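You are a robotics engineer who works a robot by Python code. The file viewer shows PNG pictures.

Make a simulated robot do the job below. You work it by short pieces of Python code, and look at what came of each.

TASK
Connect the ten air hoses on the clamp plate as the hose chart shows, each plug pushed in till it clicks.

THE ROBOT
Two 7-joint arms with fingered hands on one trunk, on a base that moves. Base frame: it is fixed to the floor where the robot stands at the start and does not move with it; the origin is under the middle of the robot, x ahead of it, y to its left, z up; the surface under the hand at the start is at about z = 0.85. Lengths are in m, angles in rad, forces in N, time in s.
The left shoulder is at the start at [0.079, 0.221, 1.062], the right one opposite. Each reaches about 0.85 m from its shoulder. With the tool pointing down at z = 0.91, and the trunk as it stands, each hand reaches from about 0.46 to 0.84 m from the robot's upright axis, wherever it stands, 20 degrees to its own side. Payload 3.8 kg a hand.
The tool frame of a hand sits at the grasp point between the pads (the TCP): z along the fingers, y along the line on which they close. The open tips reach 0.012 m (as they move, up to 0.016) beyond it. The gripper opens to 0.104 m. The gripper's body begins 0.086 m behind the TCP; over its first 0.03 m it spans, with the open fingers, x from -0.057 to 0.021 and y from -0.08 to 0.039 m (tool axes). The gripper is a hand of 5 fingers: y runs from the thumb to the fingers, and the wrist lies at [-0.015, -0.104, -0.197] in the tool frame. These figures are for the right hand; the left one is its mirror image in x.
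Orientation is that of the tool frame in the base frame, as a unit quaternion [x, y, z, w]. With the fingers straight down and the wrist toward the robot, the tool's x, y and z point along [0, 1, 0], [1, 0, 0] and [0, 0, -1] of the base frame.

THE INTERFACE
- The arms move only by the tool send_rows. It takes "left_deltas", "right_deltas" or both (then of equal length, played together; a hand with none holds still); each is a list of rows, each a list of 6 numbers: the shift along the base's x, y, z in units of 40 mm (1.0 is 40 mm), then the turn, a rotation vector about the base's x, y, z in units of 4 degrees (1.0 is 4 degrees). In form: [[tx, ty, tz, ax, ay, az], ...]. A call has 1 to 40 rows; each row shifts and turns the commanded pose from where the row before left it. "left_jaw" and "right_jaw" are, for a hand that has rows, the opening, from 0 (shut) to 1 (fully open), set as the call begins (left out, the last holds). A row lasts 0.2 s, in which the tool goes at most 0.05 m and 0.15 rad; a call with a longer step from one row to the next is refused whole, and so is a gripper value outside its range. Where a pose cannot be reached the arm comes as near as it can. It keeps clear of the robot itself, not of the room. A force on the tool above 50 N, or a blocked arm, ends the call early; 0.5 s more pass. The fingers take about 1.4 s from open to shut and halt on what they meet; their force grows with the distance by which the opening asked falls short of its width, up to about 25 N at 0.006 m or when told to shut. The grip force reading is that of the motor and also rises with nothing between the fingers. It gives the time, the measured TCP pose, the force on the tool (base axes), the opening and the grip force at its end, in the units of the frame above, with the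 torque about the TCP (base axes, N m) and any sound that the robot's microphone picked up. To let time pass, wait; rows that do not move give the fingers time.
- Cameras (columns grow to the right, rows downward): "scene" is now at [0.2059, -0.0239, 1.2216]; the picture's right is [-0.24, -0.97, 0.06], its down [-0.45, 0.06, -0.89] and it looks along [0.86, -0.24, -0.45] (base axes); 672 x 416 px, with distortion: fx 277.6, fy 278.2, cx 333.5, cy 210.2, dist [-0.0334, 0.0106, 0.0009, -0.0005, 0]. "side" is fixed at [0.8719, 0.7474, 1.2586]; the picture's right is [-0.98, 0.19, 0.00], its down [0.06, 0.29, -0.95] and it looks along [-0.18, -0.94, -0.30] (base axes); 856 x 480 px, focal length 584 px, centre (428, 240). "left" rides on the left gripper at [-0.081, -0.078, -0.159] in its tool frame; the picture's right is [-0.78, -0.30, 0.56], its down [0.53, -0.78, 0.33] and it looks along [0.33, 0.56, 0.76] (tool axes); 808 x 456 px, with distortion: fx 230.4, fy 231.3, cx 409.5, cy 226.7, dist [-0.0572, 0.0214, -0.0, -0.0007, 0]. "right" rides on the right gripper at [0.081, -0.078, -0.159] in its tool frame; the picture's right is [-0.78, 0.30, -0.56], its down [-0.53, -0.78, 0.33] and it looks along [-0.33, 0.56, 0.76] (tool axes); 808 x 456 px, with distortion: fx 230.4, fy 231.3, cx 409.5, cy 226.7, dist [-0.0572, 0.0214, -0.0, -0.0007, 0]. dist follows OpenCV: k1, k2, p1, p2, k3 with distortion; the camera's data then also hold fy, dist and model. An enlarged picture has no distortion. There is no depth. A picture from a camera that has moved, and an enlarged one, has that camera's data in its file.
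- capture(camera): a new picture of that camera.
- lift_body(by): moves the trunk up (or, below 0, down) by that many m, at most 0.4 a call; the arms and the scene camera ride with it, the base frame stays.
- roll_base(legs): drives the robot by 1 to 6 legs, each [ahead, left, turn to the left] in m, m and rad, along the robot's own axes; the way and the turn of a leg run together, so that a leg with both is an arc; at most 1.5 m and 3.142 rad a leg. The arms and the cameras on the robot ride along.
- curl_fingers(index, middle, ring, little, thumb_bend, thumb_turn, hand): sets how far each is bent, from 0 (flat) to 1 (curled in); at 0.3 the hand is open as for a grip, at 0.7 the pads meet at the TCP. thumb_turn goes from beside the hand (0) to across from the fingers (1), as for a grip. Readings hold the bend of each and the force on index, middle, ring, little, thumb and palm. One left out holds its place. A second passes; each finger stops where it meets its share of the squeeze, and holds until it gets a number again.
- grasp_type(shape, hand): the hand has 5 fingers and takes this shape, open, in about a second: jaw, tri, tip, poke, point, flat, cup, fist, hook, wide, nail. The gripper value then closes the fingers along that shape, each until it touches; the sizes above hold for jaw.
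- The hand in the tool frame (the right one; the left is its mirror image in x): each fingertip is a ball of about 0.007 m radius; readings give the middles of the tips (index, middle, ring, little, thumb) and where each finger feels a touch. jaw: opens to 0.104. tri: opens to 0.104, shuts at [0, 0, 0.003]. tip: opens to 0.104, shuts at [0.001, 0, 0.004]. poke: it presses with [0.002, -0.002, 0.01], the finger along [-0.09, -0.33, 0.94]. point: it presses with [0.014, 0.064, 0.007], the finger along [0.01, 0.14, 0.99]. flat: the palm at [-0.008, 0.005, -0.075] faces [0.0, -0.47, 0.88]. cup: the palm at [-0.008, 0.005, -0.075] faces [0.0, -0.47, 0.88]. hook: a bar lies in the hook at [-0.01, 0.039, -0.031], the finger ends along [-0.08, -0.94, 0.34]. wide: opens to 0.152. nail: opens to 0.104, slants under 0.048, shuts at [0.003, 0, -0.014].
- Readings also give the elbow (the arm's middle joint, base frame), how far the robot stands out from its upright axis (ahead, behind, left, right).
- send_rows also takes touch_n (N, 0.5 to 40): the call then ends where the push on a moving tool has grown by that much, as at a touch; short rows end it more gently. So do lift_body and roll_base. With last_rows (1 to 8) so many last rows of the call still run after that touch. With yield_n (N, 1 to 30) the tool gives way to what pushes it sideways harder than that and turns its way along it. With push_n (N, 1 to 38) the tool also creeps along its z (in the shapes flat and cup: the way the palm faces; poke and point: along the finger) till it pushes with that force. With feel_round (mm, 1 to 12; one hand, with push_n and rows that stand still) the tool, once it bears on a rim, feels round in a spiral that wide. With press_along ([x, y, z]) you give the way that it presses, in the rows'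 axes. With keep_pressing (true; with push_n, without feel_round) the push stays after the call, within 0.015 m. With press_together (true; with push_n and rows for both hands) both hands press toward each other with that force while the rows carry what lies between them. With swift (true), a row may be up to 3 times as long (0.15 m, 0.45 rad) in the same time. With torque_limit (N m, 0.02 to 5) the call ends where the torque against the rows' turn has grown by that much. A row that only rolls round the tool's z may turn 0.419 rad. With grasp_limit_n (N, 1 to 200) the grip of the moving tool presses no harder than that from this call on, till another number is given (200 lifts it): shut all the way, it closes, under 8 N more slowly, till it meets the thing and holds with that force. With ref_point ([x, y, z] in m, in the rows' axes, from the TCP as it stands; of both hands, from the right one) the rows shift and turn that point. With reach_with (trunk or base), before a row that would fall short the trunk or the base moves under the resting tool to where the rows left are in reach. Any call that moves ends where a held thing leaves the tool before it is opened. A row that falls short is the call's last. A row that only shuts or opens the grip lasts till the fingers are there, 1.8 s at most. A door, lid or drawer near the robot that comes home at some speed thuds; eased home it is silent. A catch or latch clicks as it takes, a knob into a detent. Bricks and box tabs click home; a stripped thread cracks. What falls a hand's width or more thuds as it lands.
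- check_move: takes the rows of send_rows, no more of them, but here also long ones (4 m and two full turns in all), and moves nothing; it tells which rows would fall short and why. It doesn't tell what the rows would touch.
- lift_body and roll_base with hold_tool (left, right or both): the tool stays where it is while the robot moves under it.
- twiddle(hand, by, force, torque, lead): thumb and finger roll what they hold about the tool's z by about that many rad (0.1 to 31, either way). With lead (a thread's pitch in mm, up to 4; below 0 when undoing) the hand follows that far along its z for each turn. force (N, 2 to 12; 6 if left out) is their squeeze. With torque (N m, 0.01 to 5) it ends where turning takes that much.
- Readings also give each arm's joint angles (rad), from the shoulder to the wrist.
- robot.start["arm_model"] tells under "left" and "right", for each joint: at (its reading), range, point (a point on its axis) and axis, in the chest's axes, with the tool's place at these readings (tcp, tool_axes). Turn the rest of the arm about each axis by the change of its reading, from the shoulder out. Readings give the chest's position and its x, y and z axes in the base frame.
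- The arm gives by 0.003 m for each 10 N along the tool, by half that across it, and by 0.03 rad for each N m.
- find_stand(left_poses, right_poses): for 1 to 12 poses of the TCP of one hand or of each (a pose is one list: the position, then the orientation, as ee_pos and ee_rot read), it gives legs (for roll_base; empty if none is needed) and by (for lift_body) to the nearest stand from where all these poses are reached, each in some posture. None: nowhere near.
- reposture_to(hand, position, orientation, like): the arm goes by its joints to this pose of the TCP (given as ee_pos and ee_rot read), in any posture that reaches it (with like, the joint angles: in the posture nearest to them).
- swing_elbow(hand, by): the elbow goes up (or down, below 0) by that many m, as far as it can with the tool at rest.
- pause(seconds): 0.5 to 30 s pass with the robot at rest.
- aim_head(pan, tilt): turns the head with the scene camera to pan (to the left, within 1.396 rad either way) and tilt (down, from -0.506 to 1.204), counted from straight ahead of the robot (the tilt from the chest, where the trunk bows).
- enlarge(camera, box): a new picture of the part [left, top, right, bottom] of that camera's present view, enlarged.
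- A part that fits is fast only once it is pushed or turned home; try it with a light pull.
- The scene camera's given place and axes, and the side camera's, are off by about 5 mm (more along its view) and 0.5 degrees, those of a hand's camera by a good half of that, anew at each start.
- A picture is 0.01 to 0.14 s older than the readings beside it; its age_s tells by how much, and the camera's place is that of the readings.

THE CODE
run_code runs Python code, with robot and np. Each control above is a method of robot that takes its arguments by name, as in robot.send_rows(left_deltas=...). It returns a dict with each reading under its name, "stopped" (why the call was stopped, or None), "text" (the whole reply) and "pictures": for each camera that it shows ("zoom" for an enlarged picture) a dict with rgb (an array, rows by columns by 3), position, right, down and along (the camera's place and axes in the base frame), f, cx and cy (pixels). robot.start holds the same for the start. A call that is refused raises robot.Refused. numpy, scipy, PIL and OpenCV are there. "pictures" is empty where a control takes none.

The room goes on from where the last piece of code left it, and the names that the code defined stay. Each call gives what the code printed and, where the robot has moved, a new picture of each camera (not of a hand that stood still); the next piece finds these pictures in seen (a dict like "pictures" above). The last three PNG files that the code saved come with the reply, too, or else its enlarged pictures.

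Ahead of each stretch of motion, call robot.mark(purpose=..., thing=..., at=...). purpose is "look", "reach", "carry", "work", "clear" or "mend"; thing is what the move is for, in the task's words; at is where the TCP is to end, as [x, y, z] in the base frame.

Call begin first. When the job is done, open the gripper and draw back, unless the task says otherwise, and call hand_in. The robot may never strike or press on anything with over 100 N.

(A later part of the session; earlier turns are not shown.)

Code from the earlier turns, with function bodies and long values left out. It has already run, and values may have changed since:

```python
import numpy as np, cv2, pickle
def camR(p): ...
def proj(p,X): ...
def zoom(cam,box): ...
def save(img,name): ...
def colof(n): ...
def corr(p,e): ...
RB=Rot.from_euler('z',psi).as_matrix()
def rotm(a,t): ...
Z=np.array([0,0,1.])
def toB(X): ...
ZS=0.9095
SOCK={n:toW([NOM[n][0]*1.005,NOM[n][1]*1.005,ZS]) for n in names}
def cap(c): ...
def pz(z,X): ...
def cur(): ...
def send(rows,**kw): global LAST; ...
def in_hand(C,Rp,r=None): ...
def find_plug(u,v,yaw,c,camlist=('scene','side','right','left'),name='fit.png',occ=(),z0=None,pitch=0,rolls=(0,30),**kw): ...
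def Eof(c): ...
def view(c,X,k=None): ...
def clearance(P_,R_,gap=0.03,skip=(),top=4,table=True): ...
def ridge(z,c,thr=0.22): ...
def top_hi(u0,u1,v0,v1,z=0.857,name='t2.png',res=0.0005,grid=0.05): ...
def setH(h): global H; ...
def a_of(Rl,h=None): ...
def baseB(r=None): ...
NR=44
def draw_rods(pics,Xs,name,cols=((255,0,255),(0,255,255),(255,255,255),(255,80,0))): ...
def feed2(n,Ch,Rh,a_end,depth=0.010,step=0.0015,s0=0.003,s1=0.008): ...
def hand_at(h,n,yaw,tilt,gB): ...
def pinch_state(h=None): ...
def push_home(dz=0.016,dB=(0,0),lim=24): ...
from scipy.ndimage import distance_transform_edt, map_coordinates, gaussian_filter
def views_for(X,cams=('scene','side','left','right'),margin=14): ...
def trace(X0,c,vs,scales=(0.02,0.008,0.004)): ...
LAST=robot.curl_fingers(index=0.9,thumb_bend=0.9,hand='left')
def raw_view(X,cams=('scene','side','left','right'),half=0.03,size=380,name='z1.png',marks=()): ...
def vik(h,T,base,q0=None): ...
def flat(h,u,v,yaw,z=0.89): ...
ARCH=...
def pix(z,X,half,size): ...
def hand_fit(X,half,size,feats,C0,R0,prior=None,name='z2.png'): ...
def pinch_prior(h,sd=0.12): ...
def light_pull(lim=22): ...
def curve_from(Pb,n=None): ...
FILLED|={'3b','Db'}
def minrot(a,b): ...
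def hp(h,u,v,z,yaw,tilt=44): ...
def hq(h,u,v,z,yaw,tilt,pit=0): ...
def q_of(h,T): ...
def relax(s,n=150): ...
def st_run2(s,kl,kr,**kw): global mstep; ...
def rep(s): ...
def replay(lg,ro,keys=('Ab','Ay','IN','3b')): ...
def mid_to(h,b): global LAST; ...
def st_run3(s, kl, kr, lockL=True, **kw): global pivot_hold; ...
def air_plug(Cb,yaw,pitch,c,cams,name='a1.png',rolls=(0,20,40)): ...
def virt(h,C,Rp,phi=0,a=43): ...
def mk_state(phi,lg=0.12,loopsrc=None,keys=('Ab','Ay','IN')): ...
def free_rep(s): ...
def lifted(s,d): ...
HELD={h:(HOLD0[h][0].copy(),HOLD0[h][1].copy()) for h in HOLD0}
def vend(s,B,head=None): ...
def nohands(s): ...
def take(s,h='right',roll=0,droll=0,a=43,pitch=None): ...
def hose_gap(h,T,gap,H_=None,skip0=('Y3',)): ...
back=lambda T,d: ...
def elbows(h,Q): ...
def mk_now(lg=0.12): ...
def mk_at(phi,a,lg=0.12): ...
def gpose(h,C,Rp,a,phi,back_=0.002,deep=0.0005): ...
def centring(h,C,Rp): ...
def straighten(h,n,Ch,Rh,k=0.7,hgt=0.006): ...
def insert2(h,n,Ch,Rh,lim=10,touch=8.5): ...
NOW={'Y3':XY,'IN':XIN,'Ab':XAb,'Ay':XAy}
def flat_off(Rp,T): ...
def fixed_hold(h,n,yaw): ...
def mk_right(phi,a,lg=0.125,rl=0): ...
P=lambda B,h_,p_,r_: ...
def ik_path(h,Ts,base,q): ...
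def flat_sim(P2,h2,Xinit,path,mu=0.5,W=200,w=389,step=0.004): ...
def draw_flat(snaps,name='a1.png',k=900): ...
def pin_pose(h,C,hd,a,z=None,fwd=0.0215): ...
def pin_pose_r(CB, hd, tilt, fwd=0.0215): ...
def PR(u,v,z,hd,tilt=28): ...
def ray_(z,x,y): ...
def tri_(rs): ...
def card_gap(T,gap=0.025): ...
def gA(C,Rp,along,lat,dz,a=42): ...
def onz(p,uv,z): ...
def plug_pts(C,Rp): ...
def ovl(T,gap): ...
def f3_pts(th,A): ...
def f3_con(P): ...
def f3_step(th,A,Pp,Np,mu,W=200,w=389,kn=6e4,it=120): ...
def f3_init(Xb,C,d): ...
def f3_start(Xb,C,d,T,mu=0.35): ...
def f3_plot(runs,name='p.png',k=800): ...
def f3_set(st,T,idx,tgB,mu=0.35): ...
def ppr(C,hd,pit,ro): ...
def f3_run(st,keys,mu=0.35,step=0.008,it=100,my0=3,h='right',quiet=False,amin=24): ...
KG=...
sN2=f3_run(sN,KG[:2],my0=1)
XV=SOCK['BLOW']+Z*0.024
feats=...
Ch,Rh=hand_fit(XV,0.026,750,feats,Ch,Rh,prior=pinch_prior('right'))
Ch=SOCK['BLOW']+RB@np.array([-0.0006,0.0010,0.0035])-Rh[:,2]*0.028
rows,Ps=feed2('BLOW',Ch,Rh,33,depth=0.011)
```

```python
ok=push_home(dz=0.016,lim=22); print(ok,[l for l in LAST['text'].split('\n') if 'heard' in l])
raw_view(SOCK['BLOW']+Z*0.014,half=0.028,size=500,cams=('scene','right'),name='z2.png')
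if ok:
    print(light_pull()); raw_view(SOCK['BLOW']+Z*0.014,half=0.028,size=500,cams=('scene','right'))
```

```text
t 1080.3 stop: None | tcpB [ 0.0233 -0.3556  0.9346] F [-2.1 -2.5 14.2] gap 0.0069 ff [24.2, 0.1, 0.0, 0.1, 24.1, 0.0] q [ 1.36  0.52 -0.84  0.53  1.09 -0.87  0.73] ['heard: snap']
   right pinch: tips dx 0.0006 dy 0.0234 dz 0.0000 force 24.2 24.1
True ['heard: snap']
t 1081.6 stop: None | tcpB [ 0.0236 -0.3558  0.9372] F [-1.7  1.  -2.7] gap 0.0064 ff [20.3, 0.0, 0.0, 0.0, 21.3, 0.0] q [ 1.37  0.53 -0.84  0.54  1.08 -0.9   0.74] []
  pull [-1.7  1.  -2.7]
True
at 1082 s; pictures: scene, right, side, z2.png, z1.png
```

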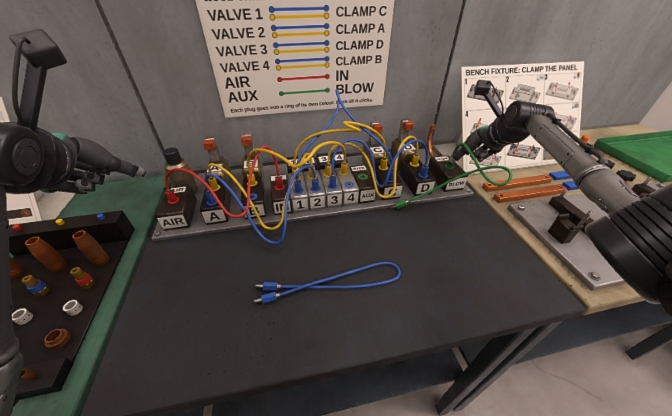

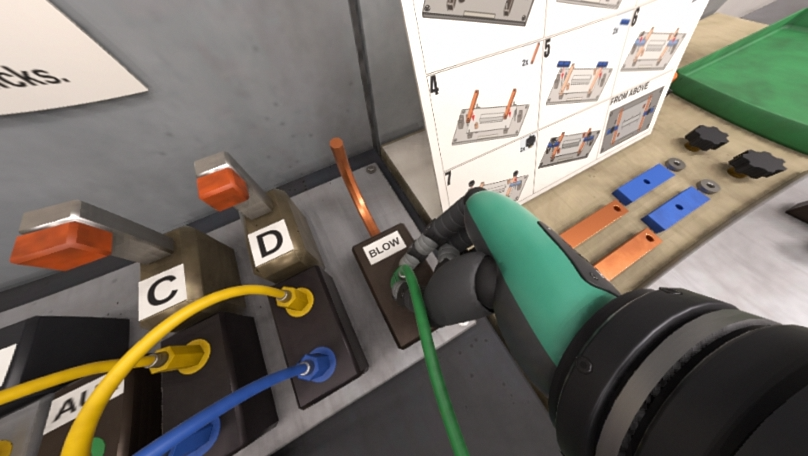

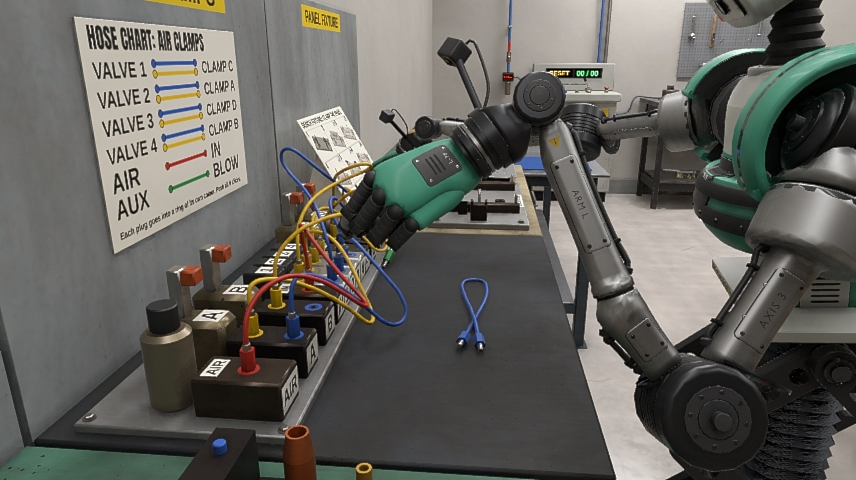

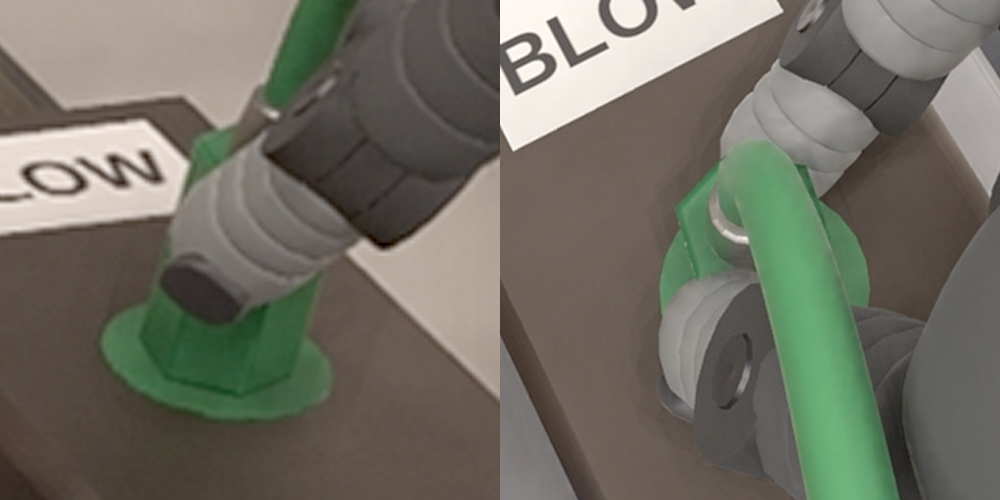

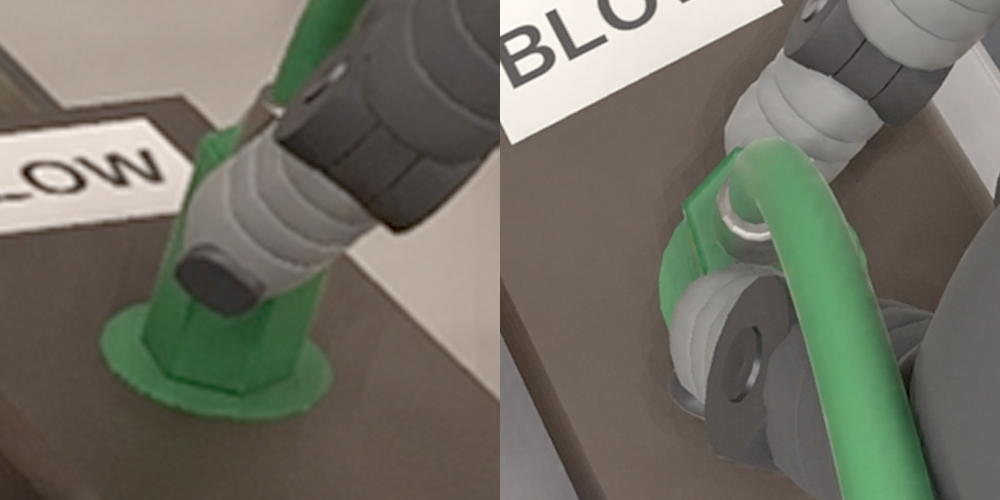

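```python
FILLED.add('BLOW') if isinstance(FILLED,set) else FILLED.append('BLOW')
sB=f3_run(sN2,KG[2:]+[hp('right',.025,-.352,ZS+0.02,-46,24)],my0=1)
X0=sB['P'][:NR+1]; vs=views_for(X0,cams=('scene','side','right')); draw_rods(vs,[X0],'a1.png')
top_hi(-.25,0.05,-.46,-.1,res=0.0004,name='t2.png')
```

```text
free plug [-0.072 -0.138  0.855] hd 66 pitch -6 U [-0.162 -0.381  0.885] M [-19.  13. -12.] a [24, 24, 24, 24, 24, 24, 24, 24, 24, 24, 24, 24] pin [ 0.  0. -1.] tilt 0
at 1082 s; pictures: a1.png, t2.png
```

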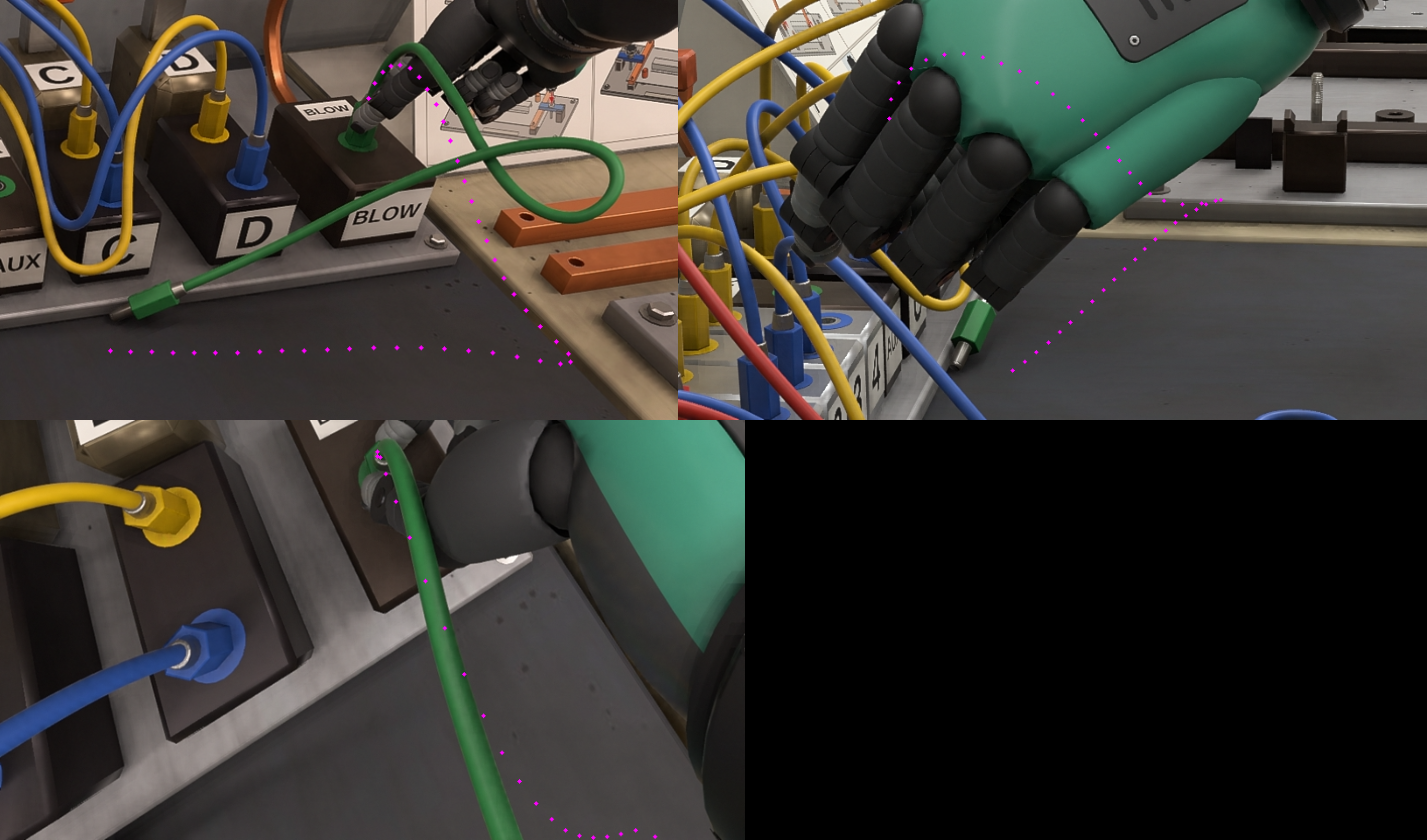

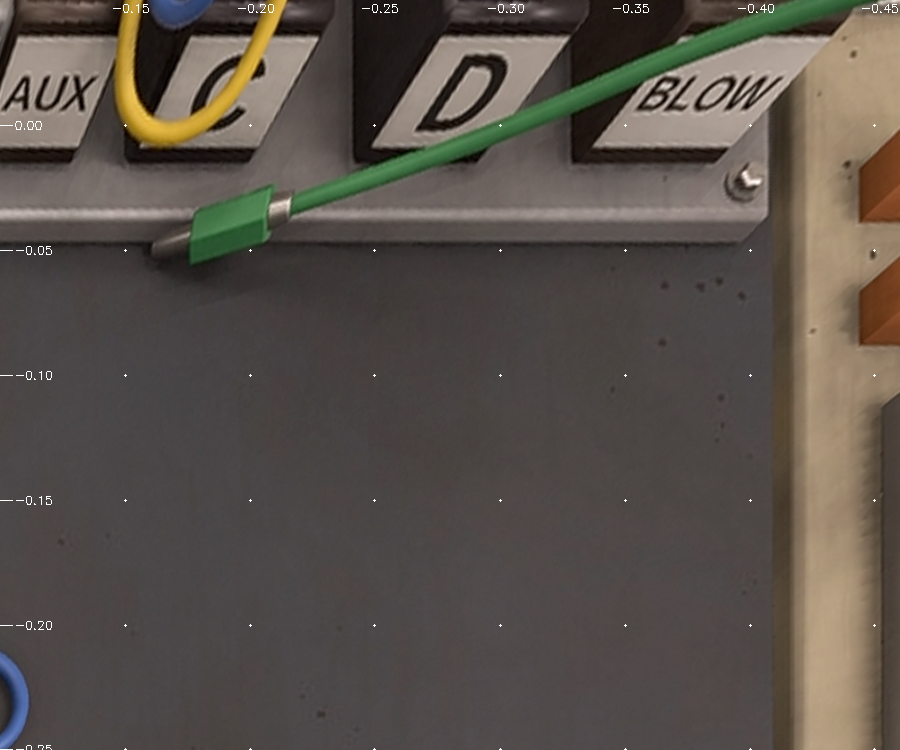

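```python
Cg,Rg=air_plug([-.053,-.183,.868],80,-24,'g',('scene','side'),name='a2.png')
re_=toB(Cg-Rg[:,2]*0.013)
X0=curve_from([(.025,-.352,.937),(.022,-.352,.97),(0,-.353,1.0),(-.04,-.357,1.005),(-.08,-.365,.985),(-.115,-.375,.96),(-.14,-.385,.945),(-.15,-.405,.955),(-.135,-.41,.98),(-.115,-.38,.975),(-.09,-.32,.94),(-.07,-.26,.905),re_],NR+1)
vs=views_for(X0,cams=('scene','side','right'),margin=25)
XGn=trace(X0,'g',vs); draw_rods(vs,[X0,XGn],'a1.png'); print(toB(XGn[::3]).round(3))
```

```text
[-0.0508 -0.1866  0.8668] yaw 72.9 pitch -33.4 roll -19.1 [67, 55] [-0.   0.1 -0.  -0.1] 0.42
   [-0.0508 -0.1866  0.8668] yaw 72.5 pitch -33.9 roll 37.1 [65, 54] [-0.1  0.   0.  -0. ] 0.44
   [-0.0508 -0.1867  0.8668] yaw 72.4 pitch -33.9 roll 37.1 [65, 55] [-0.1  0.   0.  -0. ] 0.45
length 0.548
[[ 0.025 -0.352  0.937]
 [ 0.018 -0.351  0.972]
 [-0.007 -0.346  0.995]
 [-0.04  -0.337  0.999]
 [-0.072 -0.326  1.003]
 [-0.102 -0.31   1.001]
 [-0.12  -0.299  0.975]
 [-0.126 -0.326  0.967]
 [-0.111 -0.324  0.989]
 [-0.12  -0.291  0.992]
 [-0.132 -0.258  0.994]
 [-0.127 -0.232  0.976]
 [-0.11  -0.222  0.948]
 [-0.088 -0.216  0.921]
 [-0.067 -0.206  0.892]]
at 1082 s; pictures: a2.png, a1.png
```

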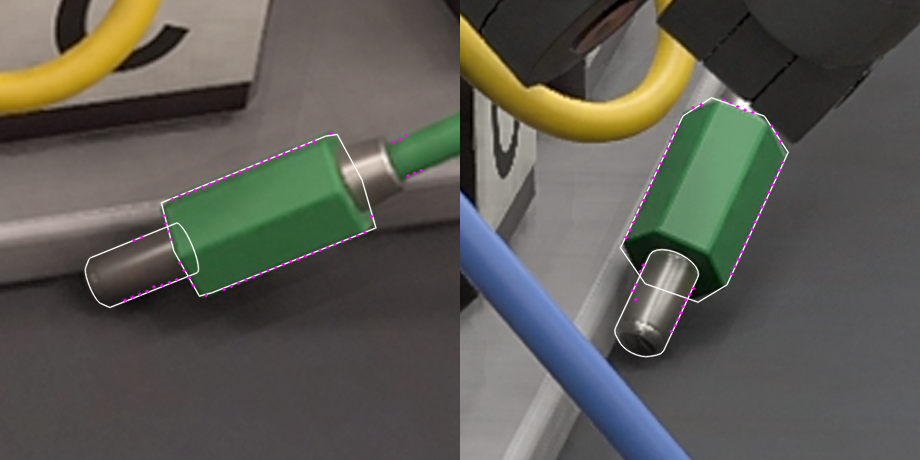

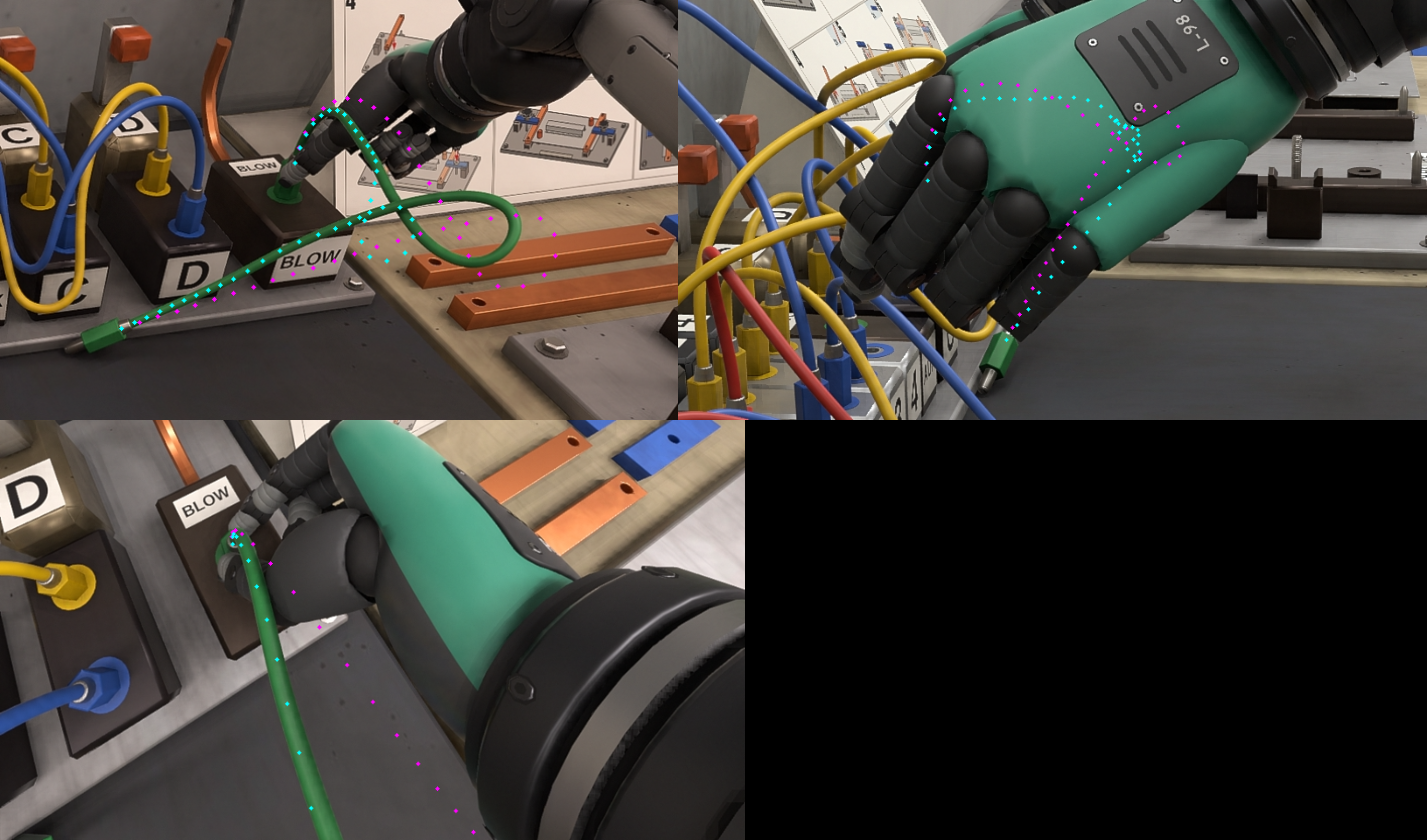

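```python
maps=[ridge(z,'g') for z in vs]
def score(X):
    o=[]
    for z,m in ((vs[0],maps[0]),):
        uv=pz(z,X); dep=np.abs((X-z['position'])@z['along']); o.append(0.003-np.minimum(map_coordinates(m,[uv[:,1],uv[:,0]],order=1,mode='nearest')*dep/z['f'],0.003))
    return np.sqrt(np.mean(np.concatenate(o)**2))
A0=(sB['T'][0]+sB['T'][1]@sB['Al'][0],sB['T'][1]@sB['Al'][1]); A0=(SOCK['BLOW']+Z*0.026,minrot(A0[1][:,2],Z)@A0[1])
tipG=Cg+Rg[:,2]*0.024; out=[]
for w_,W_ in ((389,200),(250,130),(160,130),(160,60)):
    for ro in (-60,-30,0,30,60):
        A=(A0[0],A0[1]@rotm(Z,np.radians(ro))); th=sB['th'].copy(); Pp=sB['P'].copy(); Pp[-1]=tipG; N=np.zeros(len(Pp)); N[-1]=600
        for i in range(2): th,P,N2,Rs=f3_step(th,A,Pp,N,1.0,W=W_,w=w_,it=300)
        d=Rs[-1][:,2]@RB; X=P[:NR+1]; e1=np.linalg.norm(X[[6,9,12]]-XGn[[6,9,12]],axis=1).mean()
        print(w_,W_,ro,'scene %.4f leg1 %.4f'%(score(X),e1),'hd %.0f pitch %.0f'%(np.degrees(np.arctan2(d[1],d[0])),np.degrees(np.arcsin(d[2]))),toB(X[22]).round(3),'N',N2[-3:].round()); out.append((score(X)+e1,X,th,A,w_,W_,ro))
out.sort(key=lambda o:o[0]); draw_rods(vs,[o[1] for o in out[:3]],'a1.png')
```

```text
389 200 -60 scene 0.0372 leg1 0.0293 hd 75 pitch -4 [-0.169 -0.406  0.924] N [ 66. 149.   7.]
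389 200 -30 scene 0.0331 leg1 0.0272 hd 77 pitch -6 [-0.172 -0.398  0.932] N [ 30. 136.  14.]
389 200 0 scene 0.0373 leg1 0.0414 hd 65 pitch -12 [-0.169 -0.408  0.908] N [  0. 111.  91.]
389 200 30 scene 0.0470 leg1 0.0424 hd 59 pitch -7 [-0.169 -0.419  0.902] N [ 21. 148.  44.]
389 200 60 scene 0.0484 leg1 0.0421 hd 60 pitch -6 [-0.171 -0.421  0.905] N [ 41. 149.  28.]
250 130 -60 scene 0.0113 leg1 0.0276 hd 69 pitch -29 [-0.158 -0.298  1.056] N [  0.   0. 141.]
250 130 -30 scene 0.0115 leg1 0.0164 hd 70 pitch -26 [-0.171 -0.33   1.03 ] N [  0.   0. 120.]
250 130 0 scene 0.0141 leg1 0.0212 hd 76 pitch -47 [-0.15  -0.283  1.068] N [  0.   0. 113.]
250 130 30 scene 0.0175 leg1 0.0165 hd 70 pitch -50 [-0.158 -0.292  1.073] N [  0.   0. 130.]
250 130 60 scene 0.0158 leg1 0.0143 hd 59 pitch -32 [-0.19  -0.353  1.016] N [  0.   0. 130.]
160 130 -60 scene 0.0560 leg1 0.0637 hd 91 pitch -61 [-0.047 -0.219  1.122] N [  0.   0. 104.]
160 130 -30 scene 0.0583 leg1 0.0609 hd 102 pitch -61 [-0.042 -0.216  1.116] N [ 0. 27. 64.]
160 130 0 scene 0.0825 leg1 0.0676 hd 127 pitch -62 [ 0.012 -0.2    1.12 ] N [ 0. 94. 14.]
160 130 30 scene 0.0859 leg1 0.0688 hd 130 pitch -64 [ 0.022 -0.201  1.124] N [ 0. 92. 22.]
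160 130 60 scene 0.0850 leg1 0.0690 hd 131 pitch -64 [ 0.02  -0.203  1.127] N [ 0. 94. 31.]
160 60 -60 scene 0.0569 leg1 0.0661 hd 94 pitch -61 [-0.046 -0.221  1.124] N [ 0.  0. 28.]
160 60 -30 scene 0.0633 leg1 0.0624 hd 110 pitch -63 [-0.032 -0.213  1.118] N [ 0. 18.  0.]
160 60 0 scene 0.0824 leg1 0.0671 hd 129 pitch -63 [ 0.013 -0.202  1.122] N [ 0. 37.  0.]
160 60 30 scene 0.0856 leg1 0.0685 hd 131 pitch -64 [ 0.022 -0.203  1.125] N [ 0. 45.  0.]
160 60 60 scene 0.0861 leg1 0.0702 hd 133 pitch -65 [ 0.023 -0.203  1.129] N [ 0. 51.  0.]
at 1082 s; pictures: a1.png
```

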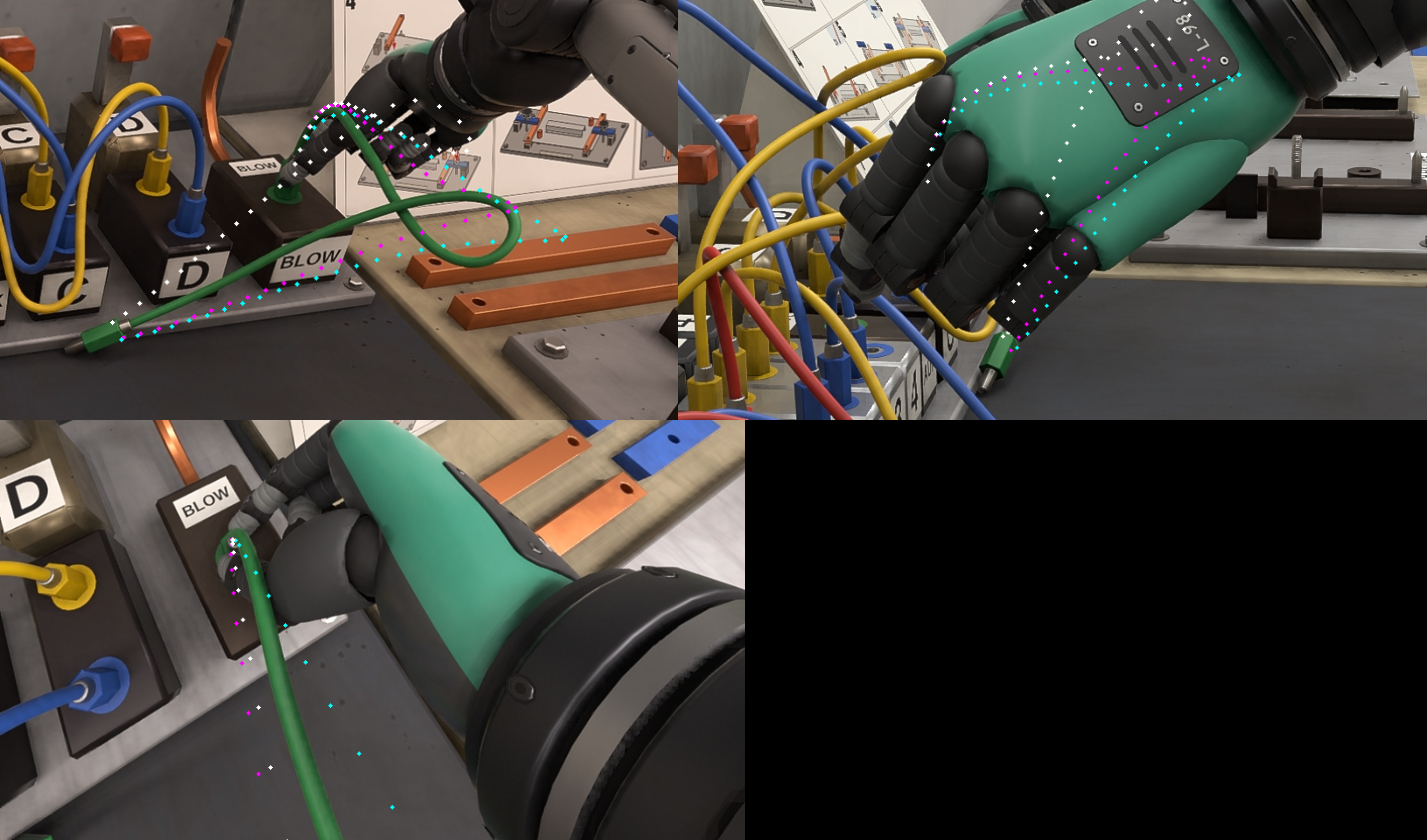

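```python
NOW['G']=curve_from([(.025,-.352,.937),(.018,-.351,.972),(-.007,-.346,.995),(-.04,-.338,.999),(-.08,-.33,.99),(-.125,-.33,.97),(-.165,-.345,.96),(-.175,-.365,.98),(-.15,-.35,.998),(-.115,-.305,.97),(-.085,-.255,.925),re_],NR+1)
C2_,R2_=find_plug(-.241,.15,98,'b',camlist=('scene','side'),name='a1.png',rolls=(0,))
C1_,R1_=find_plug(-.216,.147,77,'b',camlist=('scene','side'),name='a2.png',rolls=(0,))
top_hi(-.33,-.15,-.13,.2,res=0.0003,name='t2.png')
bs=tuple(baseB()); q=np.array(LAST['left_joint angles'])
for (u,v,hd) in ((-.241,.15,98),(-.2,.15,70),(-.15,.11,40),(-.11,.03,5),(-.11,-.08,-20),(-.13,-.1,-35)):
    T=flat('left',u,v,hd,z=0.87); q,er,mg,el=vik('left',T,bs,q); print(hd,round(float(er),3),round(float(mg),2),q.round(2),el.round(2))
```

```text
length 0.534
plug [-0.2408  0.1501  0.8566] yaw 95.9 pitch -0.1 roll -2.0 [88, 54] [-0.  -0.1  0.1  0. ] 0.34
plug [-0.2175  0.1465  0.8576] yaw 79.9 pitch 5.1 roll -1.6 [87, 53] [-0.  -0.1  0.1  0. ] 0.42
98 0.0 0.04 [ 0.34 -0.22 -0.69  1.7  -1.12 -1.97  0.23] [-0.53  0.23  0.91]
70 0.0 0.32 [ 0.3   0.01 -0.74  1.93 -0.83 -1.68  0.  ] [-0.52  0.3   0.89]
40 0.0 0.52 [ 0.46  0.3  -0.82  1.99 -0.32 -1.38 -0.13] [-0.47  0.38  0.91]
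5 0.0 0.68 [ 0.76  0.48 -0.98  1.83  0.32 -0.9  -0.48] [-0.4   0.41  0.97]
-20 0.0 0.73 [ 1.04  0.33 -1.2   1.49  0.92 -0.65 -1.01] [-0.35  0.36  1.01]
-35 0.0 0.69 [ 1.05  0.29 -1.16  1.4   1.34 -0.7  -1.53] [-0.35  0.35  1.01]
at 1082 s; pictures: a1.png, a2.png, t2.png
```

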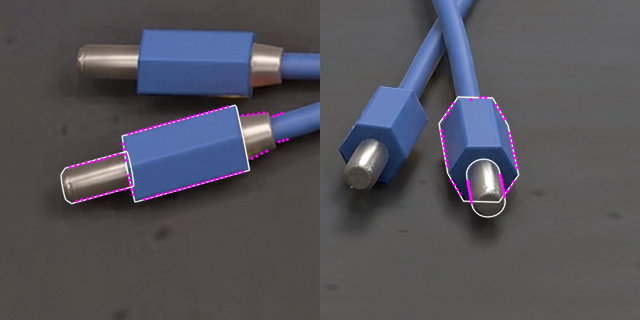

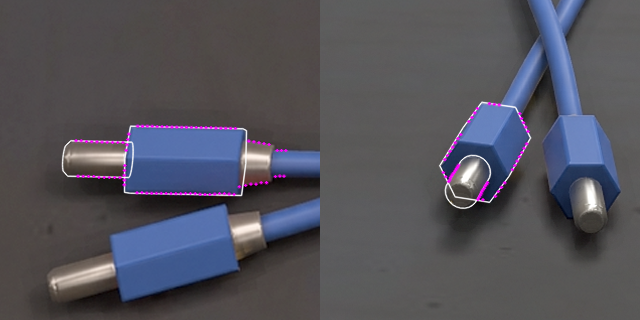

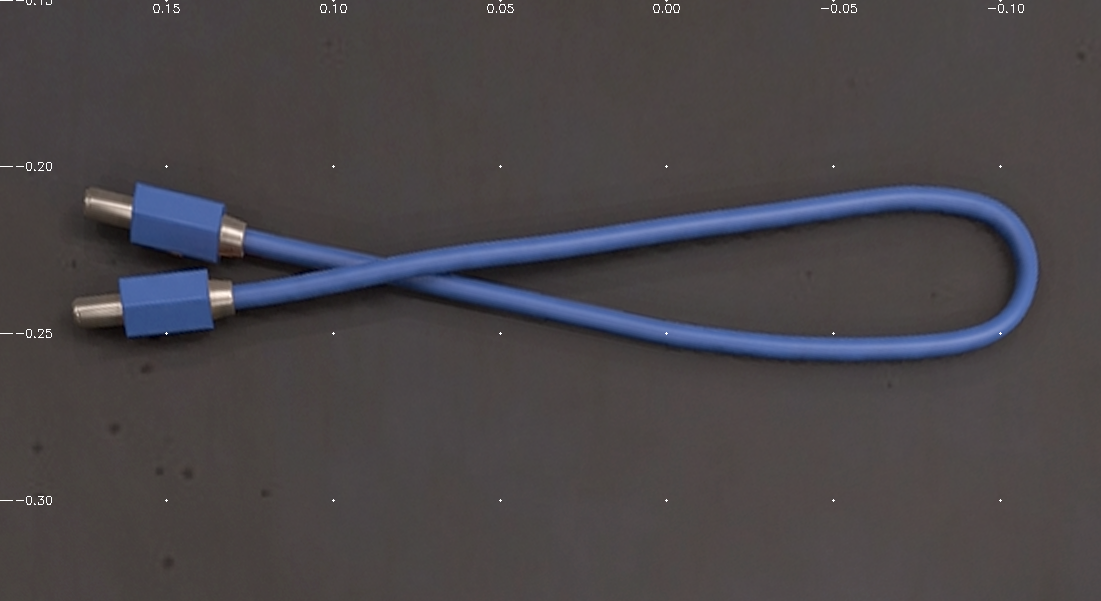

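```python
setH('left'); F0=type(FILLED)(FILLED)
def withF(extra,f):
    global FILLED
    old=FILLED; FILLED=type(old)(list(old)+extra)
    try: return f()
    finally: FILLED=old
for n,ex in (('AUX',['4b']),('AUX',[]),('4b',[]),('4b',['AUX']),('Bb',[])):
    for yaw in (-70,-85,-100,-115):
        print(n,ex,yaw,[withF(ex,lambda:[c for c in clearance(*hand_at('left',n,yaw,tl,[0,0,0.017]),gap=0.022,top=4) if not c[2].endswith('T') or c[1].startswith('plug')][0]) for tl in (26,36,43)])
z=corr(zoom('scene',[255,85,470,215]),Eof('scene')); save(cv2.resize(z['rgb'],None,fx=2,fy=2,interpolation=cv2.INTER_CUBIC),'a1.png')
save(cv2.resize(cap('left')['rgb'],None,fx=1.6,fy=1.6,interpolation=cv2.INTER_CUBIC),'a2.png')
```

```text
AUX ['4b'] -70 [(-0.0034, 'plug4b', 'ring2'), (-0.0082, 'plug4b', 'ring2'), (-0.0083, 'plug4b', 'mid2')]
AUX ['4b'] -85 [(-0.0005, 'plug4b', 'mid2'), (-0.0049, 'plug4b', 'mid2'), (-0.0083, 'plug4b', 'mid2')]
AUX ['4b'] -100 [(0.0016, 'plug4b', 'mid2'), (-0.0009, 'plug4b', 'mid2'), (-0.0015, 'plug4b', 'mid2')]
AUX ['4b'] -115 [(0.005, 'plug4b', 'idx1'), (0.0061, 'plug4b', 'idx1'), (0.0068, 'plug4b', 'idx1')]
AUX [] -70 [(0.0118, 'plug4y', 'idx1'), (0.0135, 'plug4y', 'idx1'), (0.0146, 'plug4y', 'idx0')]
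AUX [] -85 [(0.0179, 'plug4y', 'idx1'), (0.0189, 'plug4y', 'idx0'), (0.0189, 'plug4y', 'idxT')]
AUX [] -100 [(0.0216, 'plugCb', 'th1'), (0.0187, 'plugCb', 'th1'), (0.017, 'plugCb', 'th1')]
AUX [] -115 [(0.024, 'plugCb', 'th1'), (0.0185, 'plugCb', 'th1'), (0.0143, 'plugCb', 'th1')]
4b [] -70 [(-0.0015, 'plug3b', 'idx1'), (-0.0036, 'plug3b', 'idx1'), (-0.0051, 'plug3b', 'idx1')]
4b [] -85 [(-0.0013, 'plug3b', 'idx1'), (-0.0025, 'plug3b', 'idx1'), (-0.0026, 'plug3b', 'idx1')]
4b [] -100 [(0.0014, 'plug3b', 'idx1'), (0.0024, 'plug3b', 'idx1'), (0.0033, 'plug3b', 'idx1')]
4b [] -115 [(0.0064, 'plug3b', 'idx1'), (0.0083, 'plug3b', 'idx0'), (0.009, 'plug3b', 'idx0')]
4b ['AUX'] -70 [(-0.0015, 'plug3b', 'idx1'), (-0.0036, 'plug3b', 'idx1'), (-0.0051, 'plug3b', 'idx1')]
4b ['AUX'] -85 [(-0.0013, 'plug3b', 'idx1'), (-0.0025, 'plug3b', 'idx1'), (-0.0026, 'plug3b', 'idx1')]
4b ['AUX'] -100 [(0.0014, 'plug3b', 'idx1'), (0.0024, 'plug3b', 'idx1'), (0.0033, 'plug3b', 'idx1')]
4b ['AUX'] -115 [(0.0048, 'plugAUX', 'th1'), (0.0066, 'plugAUX', 'th1'), (0.0081, 'plugAUX', 'th1')]
Bb [] -70 [(0.0341, 'plugBy', 'idxT'), (0.0329, 'plugAb', 'mid2'), (0.0321, 'A', 'ring2')]
Bb [] -85 [(0.0317, 'plugIN', 'th1'), (0.034, 'plugIN', 'th1'), (0.0352, 'plugIN', 'th0')]
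Bb [] -100 [(0.0262, 'plugIN', 'th1'), (0.0275, 'plugIN', 'th1'), (0.0243, 'valves', 'th0')]
Bb [] -115 [(0.0229, 'plugIN', 'th1'), (0.0228, 'plugIN', 'th1'), (0.023, 'plugIN', 'th1')]
at 1082 s; pictures: a1.png, a2.png
```

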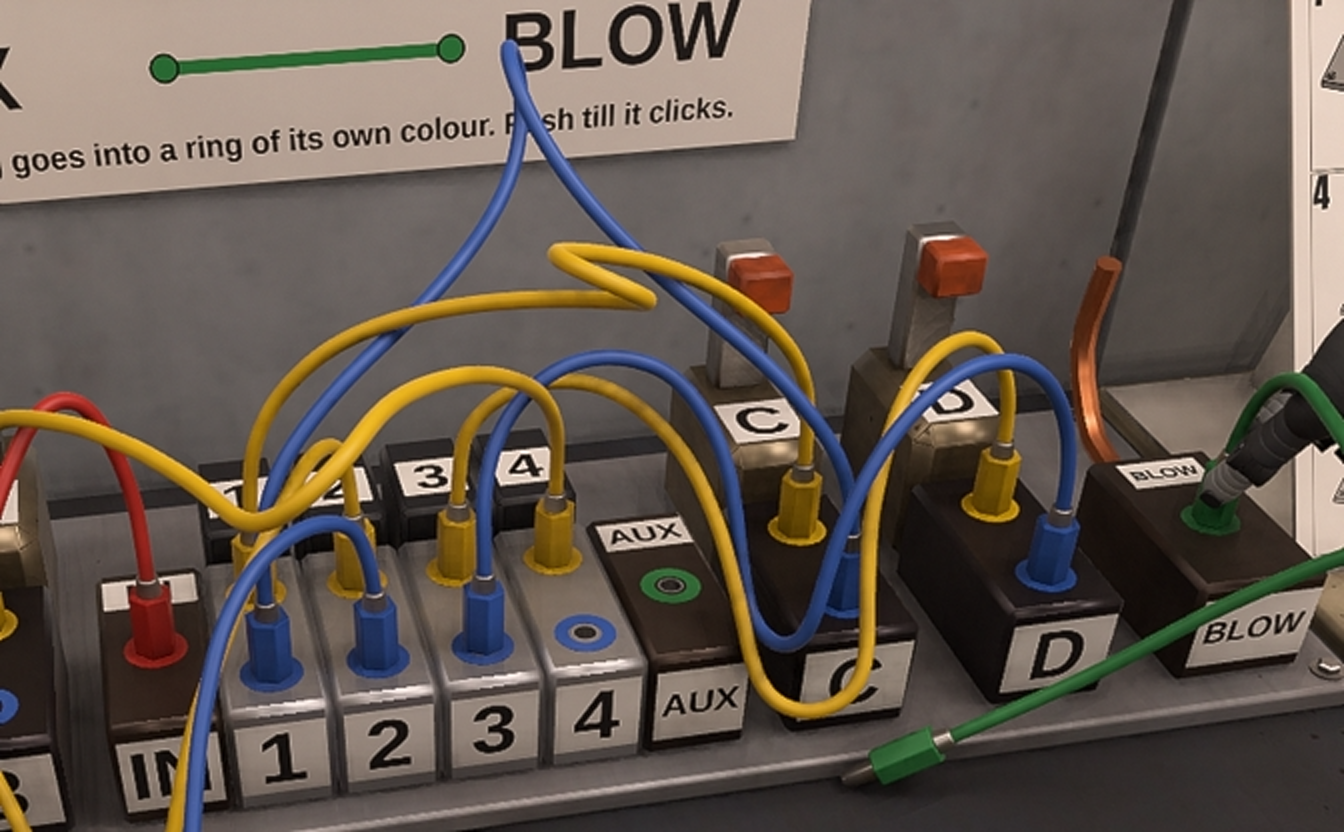

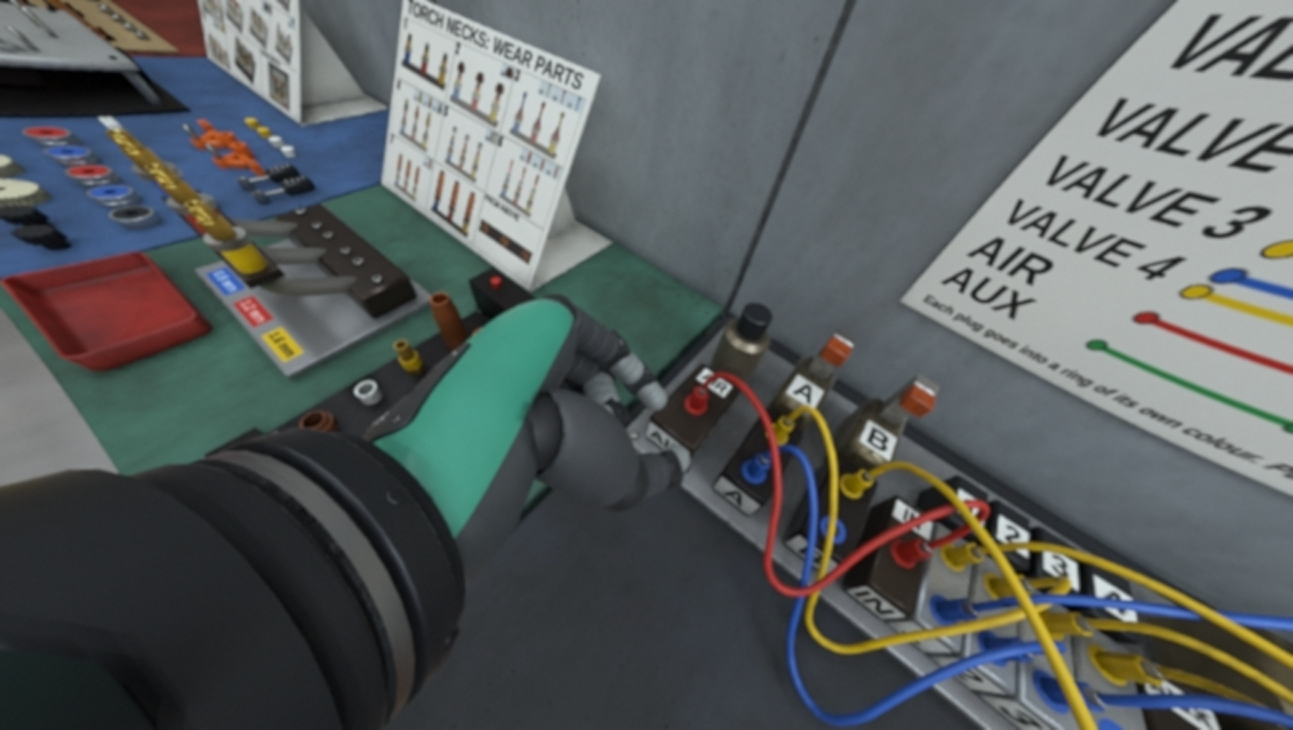

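```python
print(list(NOW),list(ARCH))
allX=np.vstack(list(NOW.values())); 
zsL=corr(zoom('scene',[165,130,310,250]),Eof('scene')); zsR=corr(zoom('scene',[280,85,450,205]),Eof('scene')); zsd=corr(zoom('side',[225,135,425,335]),Eof('side')); zl=corr(zoom('left',[410,215,808,456]),Eof('left')); zr=corr(zoom('right',[0,200,420,456]),Eof('right'))
VS=[zsL,zsR,zsd,zl,zr]
for z,c in zip(VS,('scene','scene','side','left','right')): z['R']=camR(z); z['cam']=c
def show_all(D,vs,name):
    COLS={'b':(0,255,255),'y':(255,255,255),'r':(255,0,255),'g':(255,120,0)}; tiles=[]
    for p in vs:
        im=np.ascontiguousarray(p['rgb'].copy())
        for k,X in D.items():
            c='g' if k=='G' else 'y' if k=='Y3' else colof(k); ok=(X-p['position'])@p['along']>0.35*np.linalg.norm(X-p['position'],axis=1)
            for q in proj(p,X[ok]) if ok.any() else []: cv2.circle(im,(int(round(q[0])),int(round(q[1]))),2,COLS[c],-1)
        tiles.append(cv2.resize(im,(740,int(im.shape[0]*740/im.shape[1]))))
    hh=max(t.shape[0] for t in tiles); tiles=[np.pad(t,((0,hh-t.shape[0]),(0,0),(0,0))) for t in tiles]
    if len(tiles)%2: tiles.append(tiles[0]*0)
    save(np.vstack([np.hstack(tiles[i:i+2]) for i in range(0,len(tiles),2)]),name)
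show_all(NOW,VS,'a1.png')
for k in ('3b','3y','Y3'): print(k,toB(NOW[k][::4]).round(3).tolist())
```

```text
['Y3', 'IN', 'Ab', 'Ay', '3b', '3y', '1y', 'G'] ['1b', '1y', 'Ay', 'Ab', 'IN', '3y', '3b']
3b [[-0.0, -0.021, 0.938], [0.001, -0.029, 0.982], [-0.008, -0.065, 1.011], [-0.035, -0.106, 1.003], [-0.073, -0.124, 0.979], [-0.113, -0.13, 0.954], [-0.126, -0.156, 0.982], [-0.086, -0.175, 0.988], [-0.044, -0.197, 0.976], [-0.004, -0.224, 0.988], [0.015, -0.258, 0.977], [0.0, -0.262, 0.938]]
3y [[0.055, -0.02, 0.938], [0.058, -0.028, 0.983], [0.048, -0.065, 1.006], [0.035, -0.102, 0.984], [0.016, -0.126, 0.95], [-0.011, -0.132, 0.909], [-0.032, -0.162, 0.915], [-0.012, -0.167, 0.956], [0.015, -0.183, 0.993], [0.043, -0.217, 1.01], [0.058, -0.252, 0.984], [0.056, -0.262, 0.938]]
Y3 [[0.055, 0.172, 0.937], [0.049, 0.167, 0.981], [0.017, 0.154, 1.009], [-0.028, 0.144, 1.01], [-0.074, 0.139, 1.004], [-0.119, 0.147, 1.004], [-0.128, 0.138, 1.038], [-0.091, 0.117, 1.019], [-0.071, 0.091, 0.982], [-0.062, 0.065, 0.94], [-0.056, 0.034, 0.902], [-0.05, -0.004, 0.872]]
at 1082 s; pictures: a1.png
```

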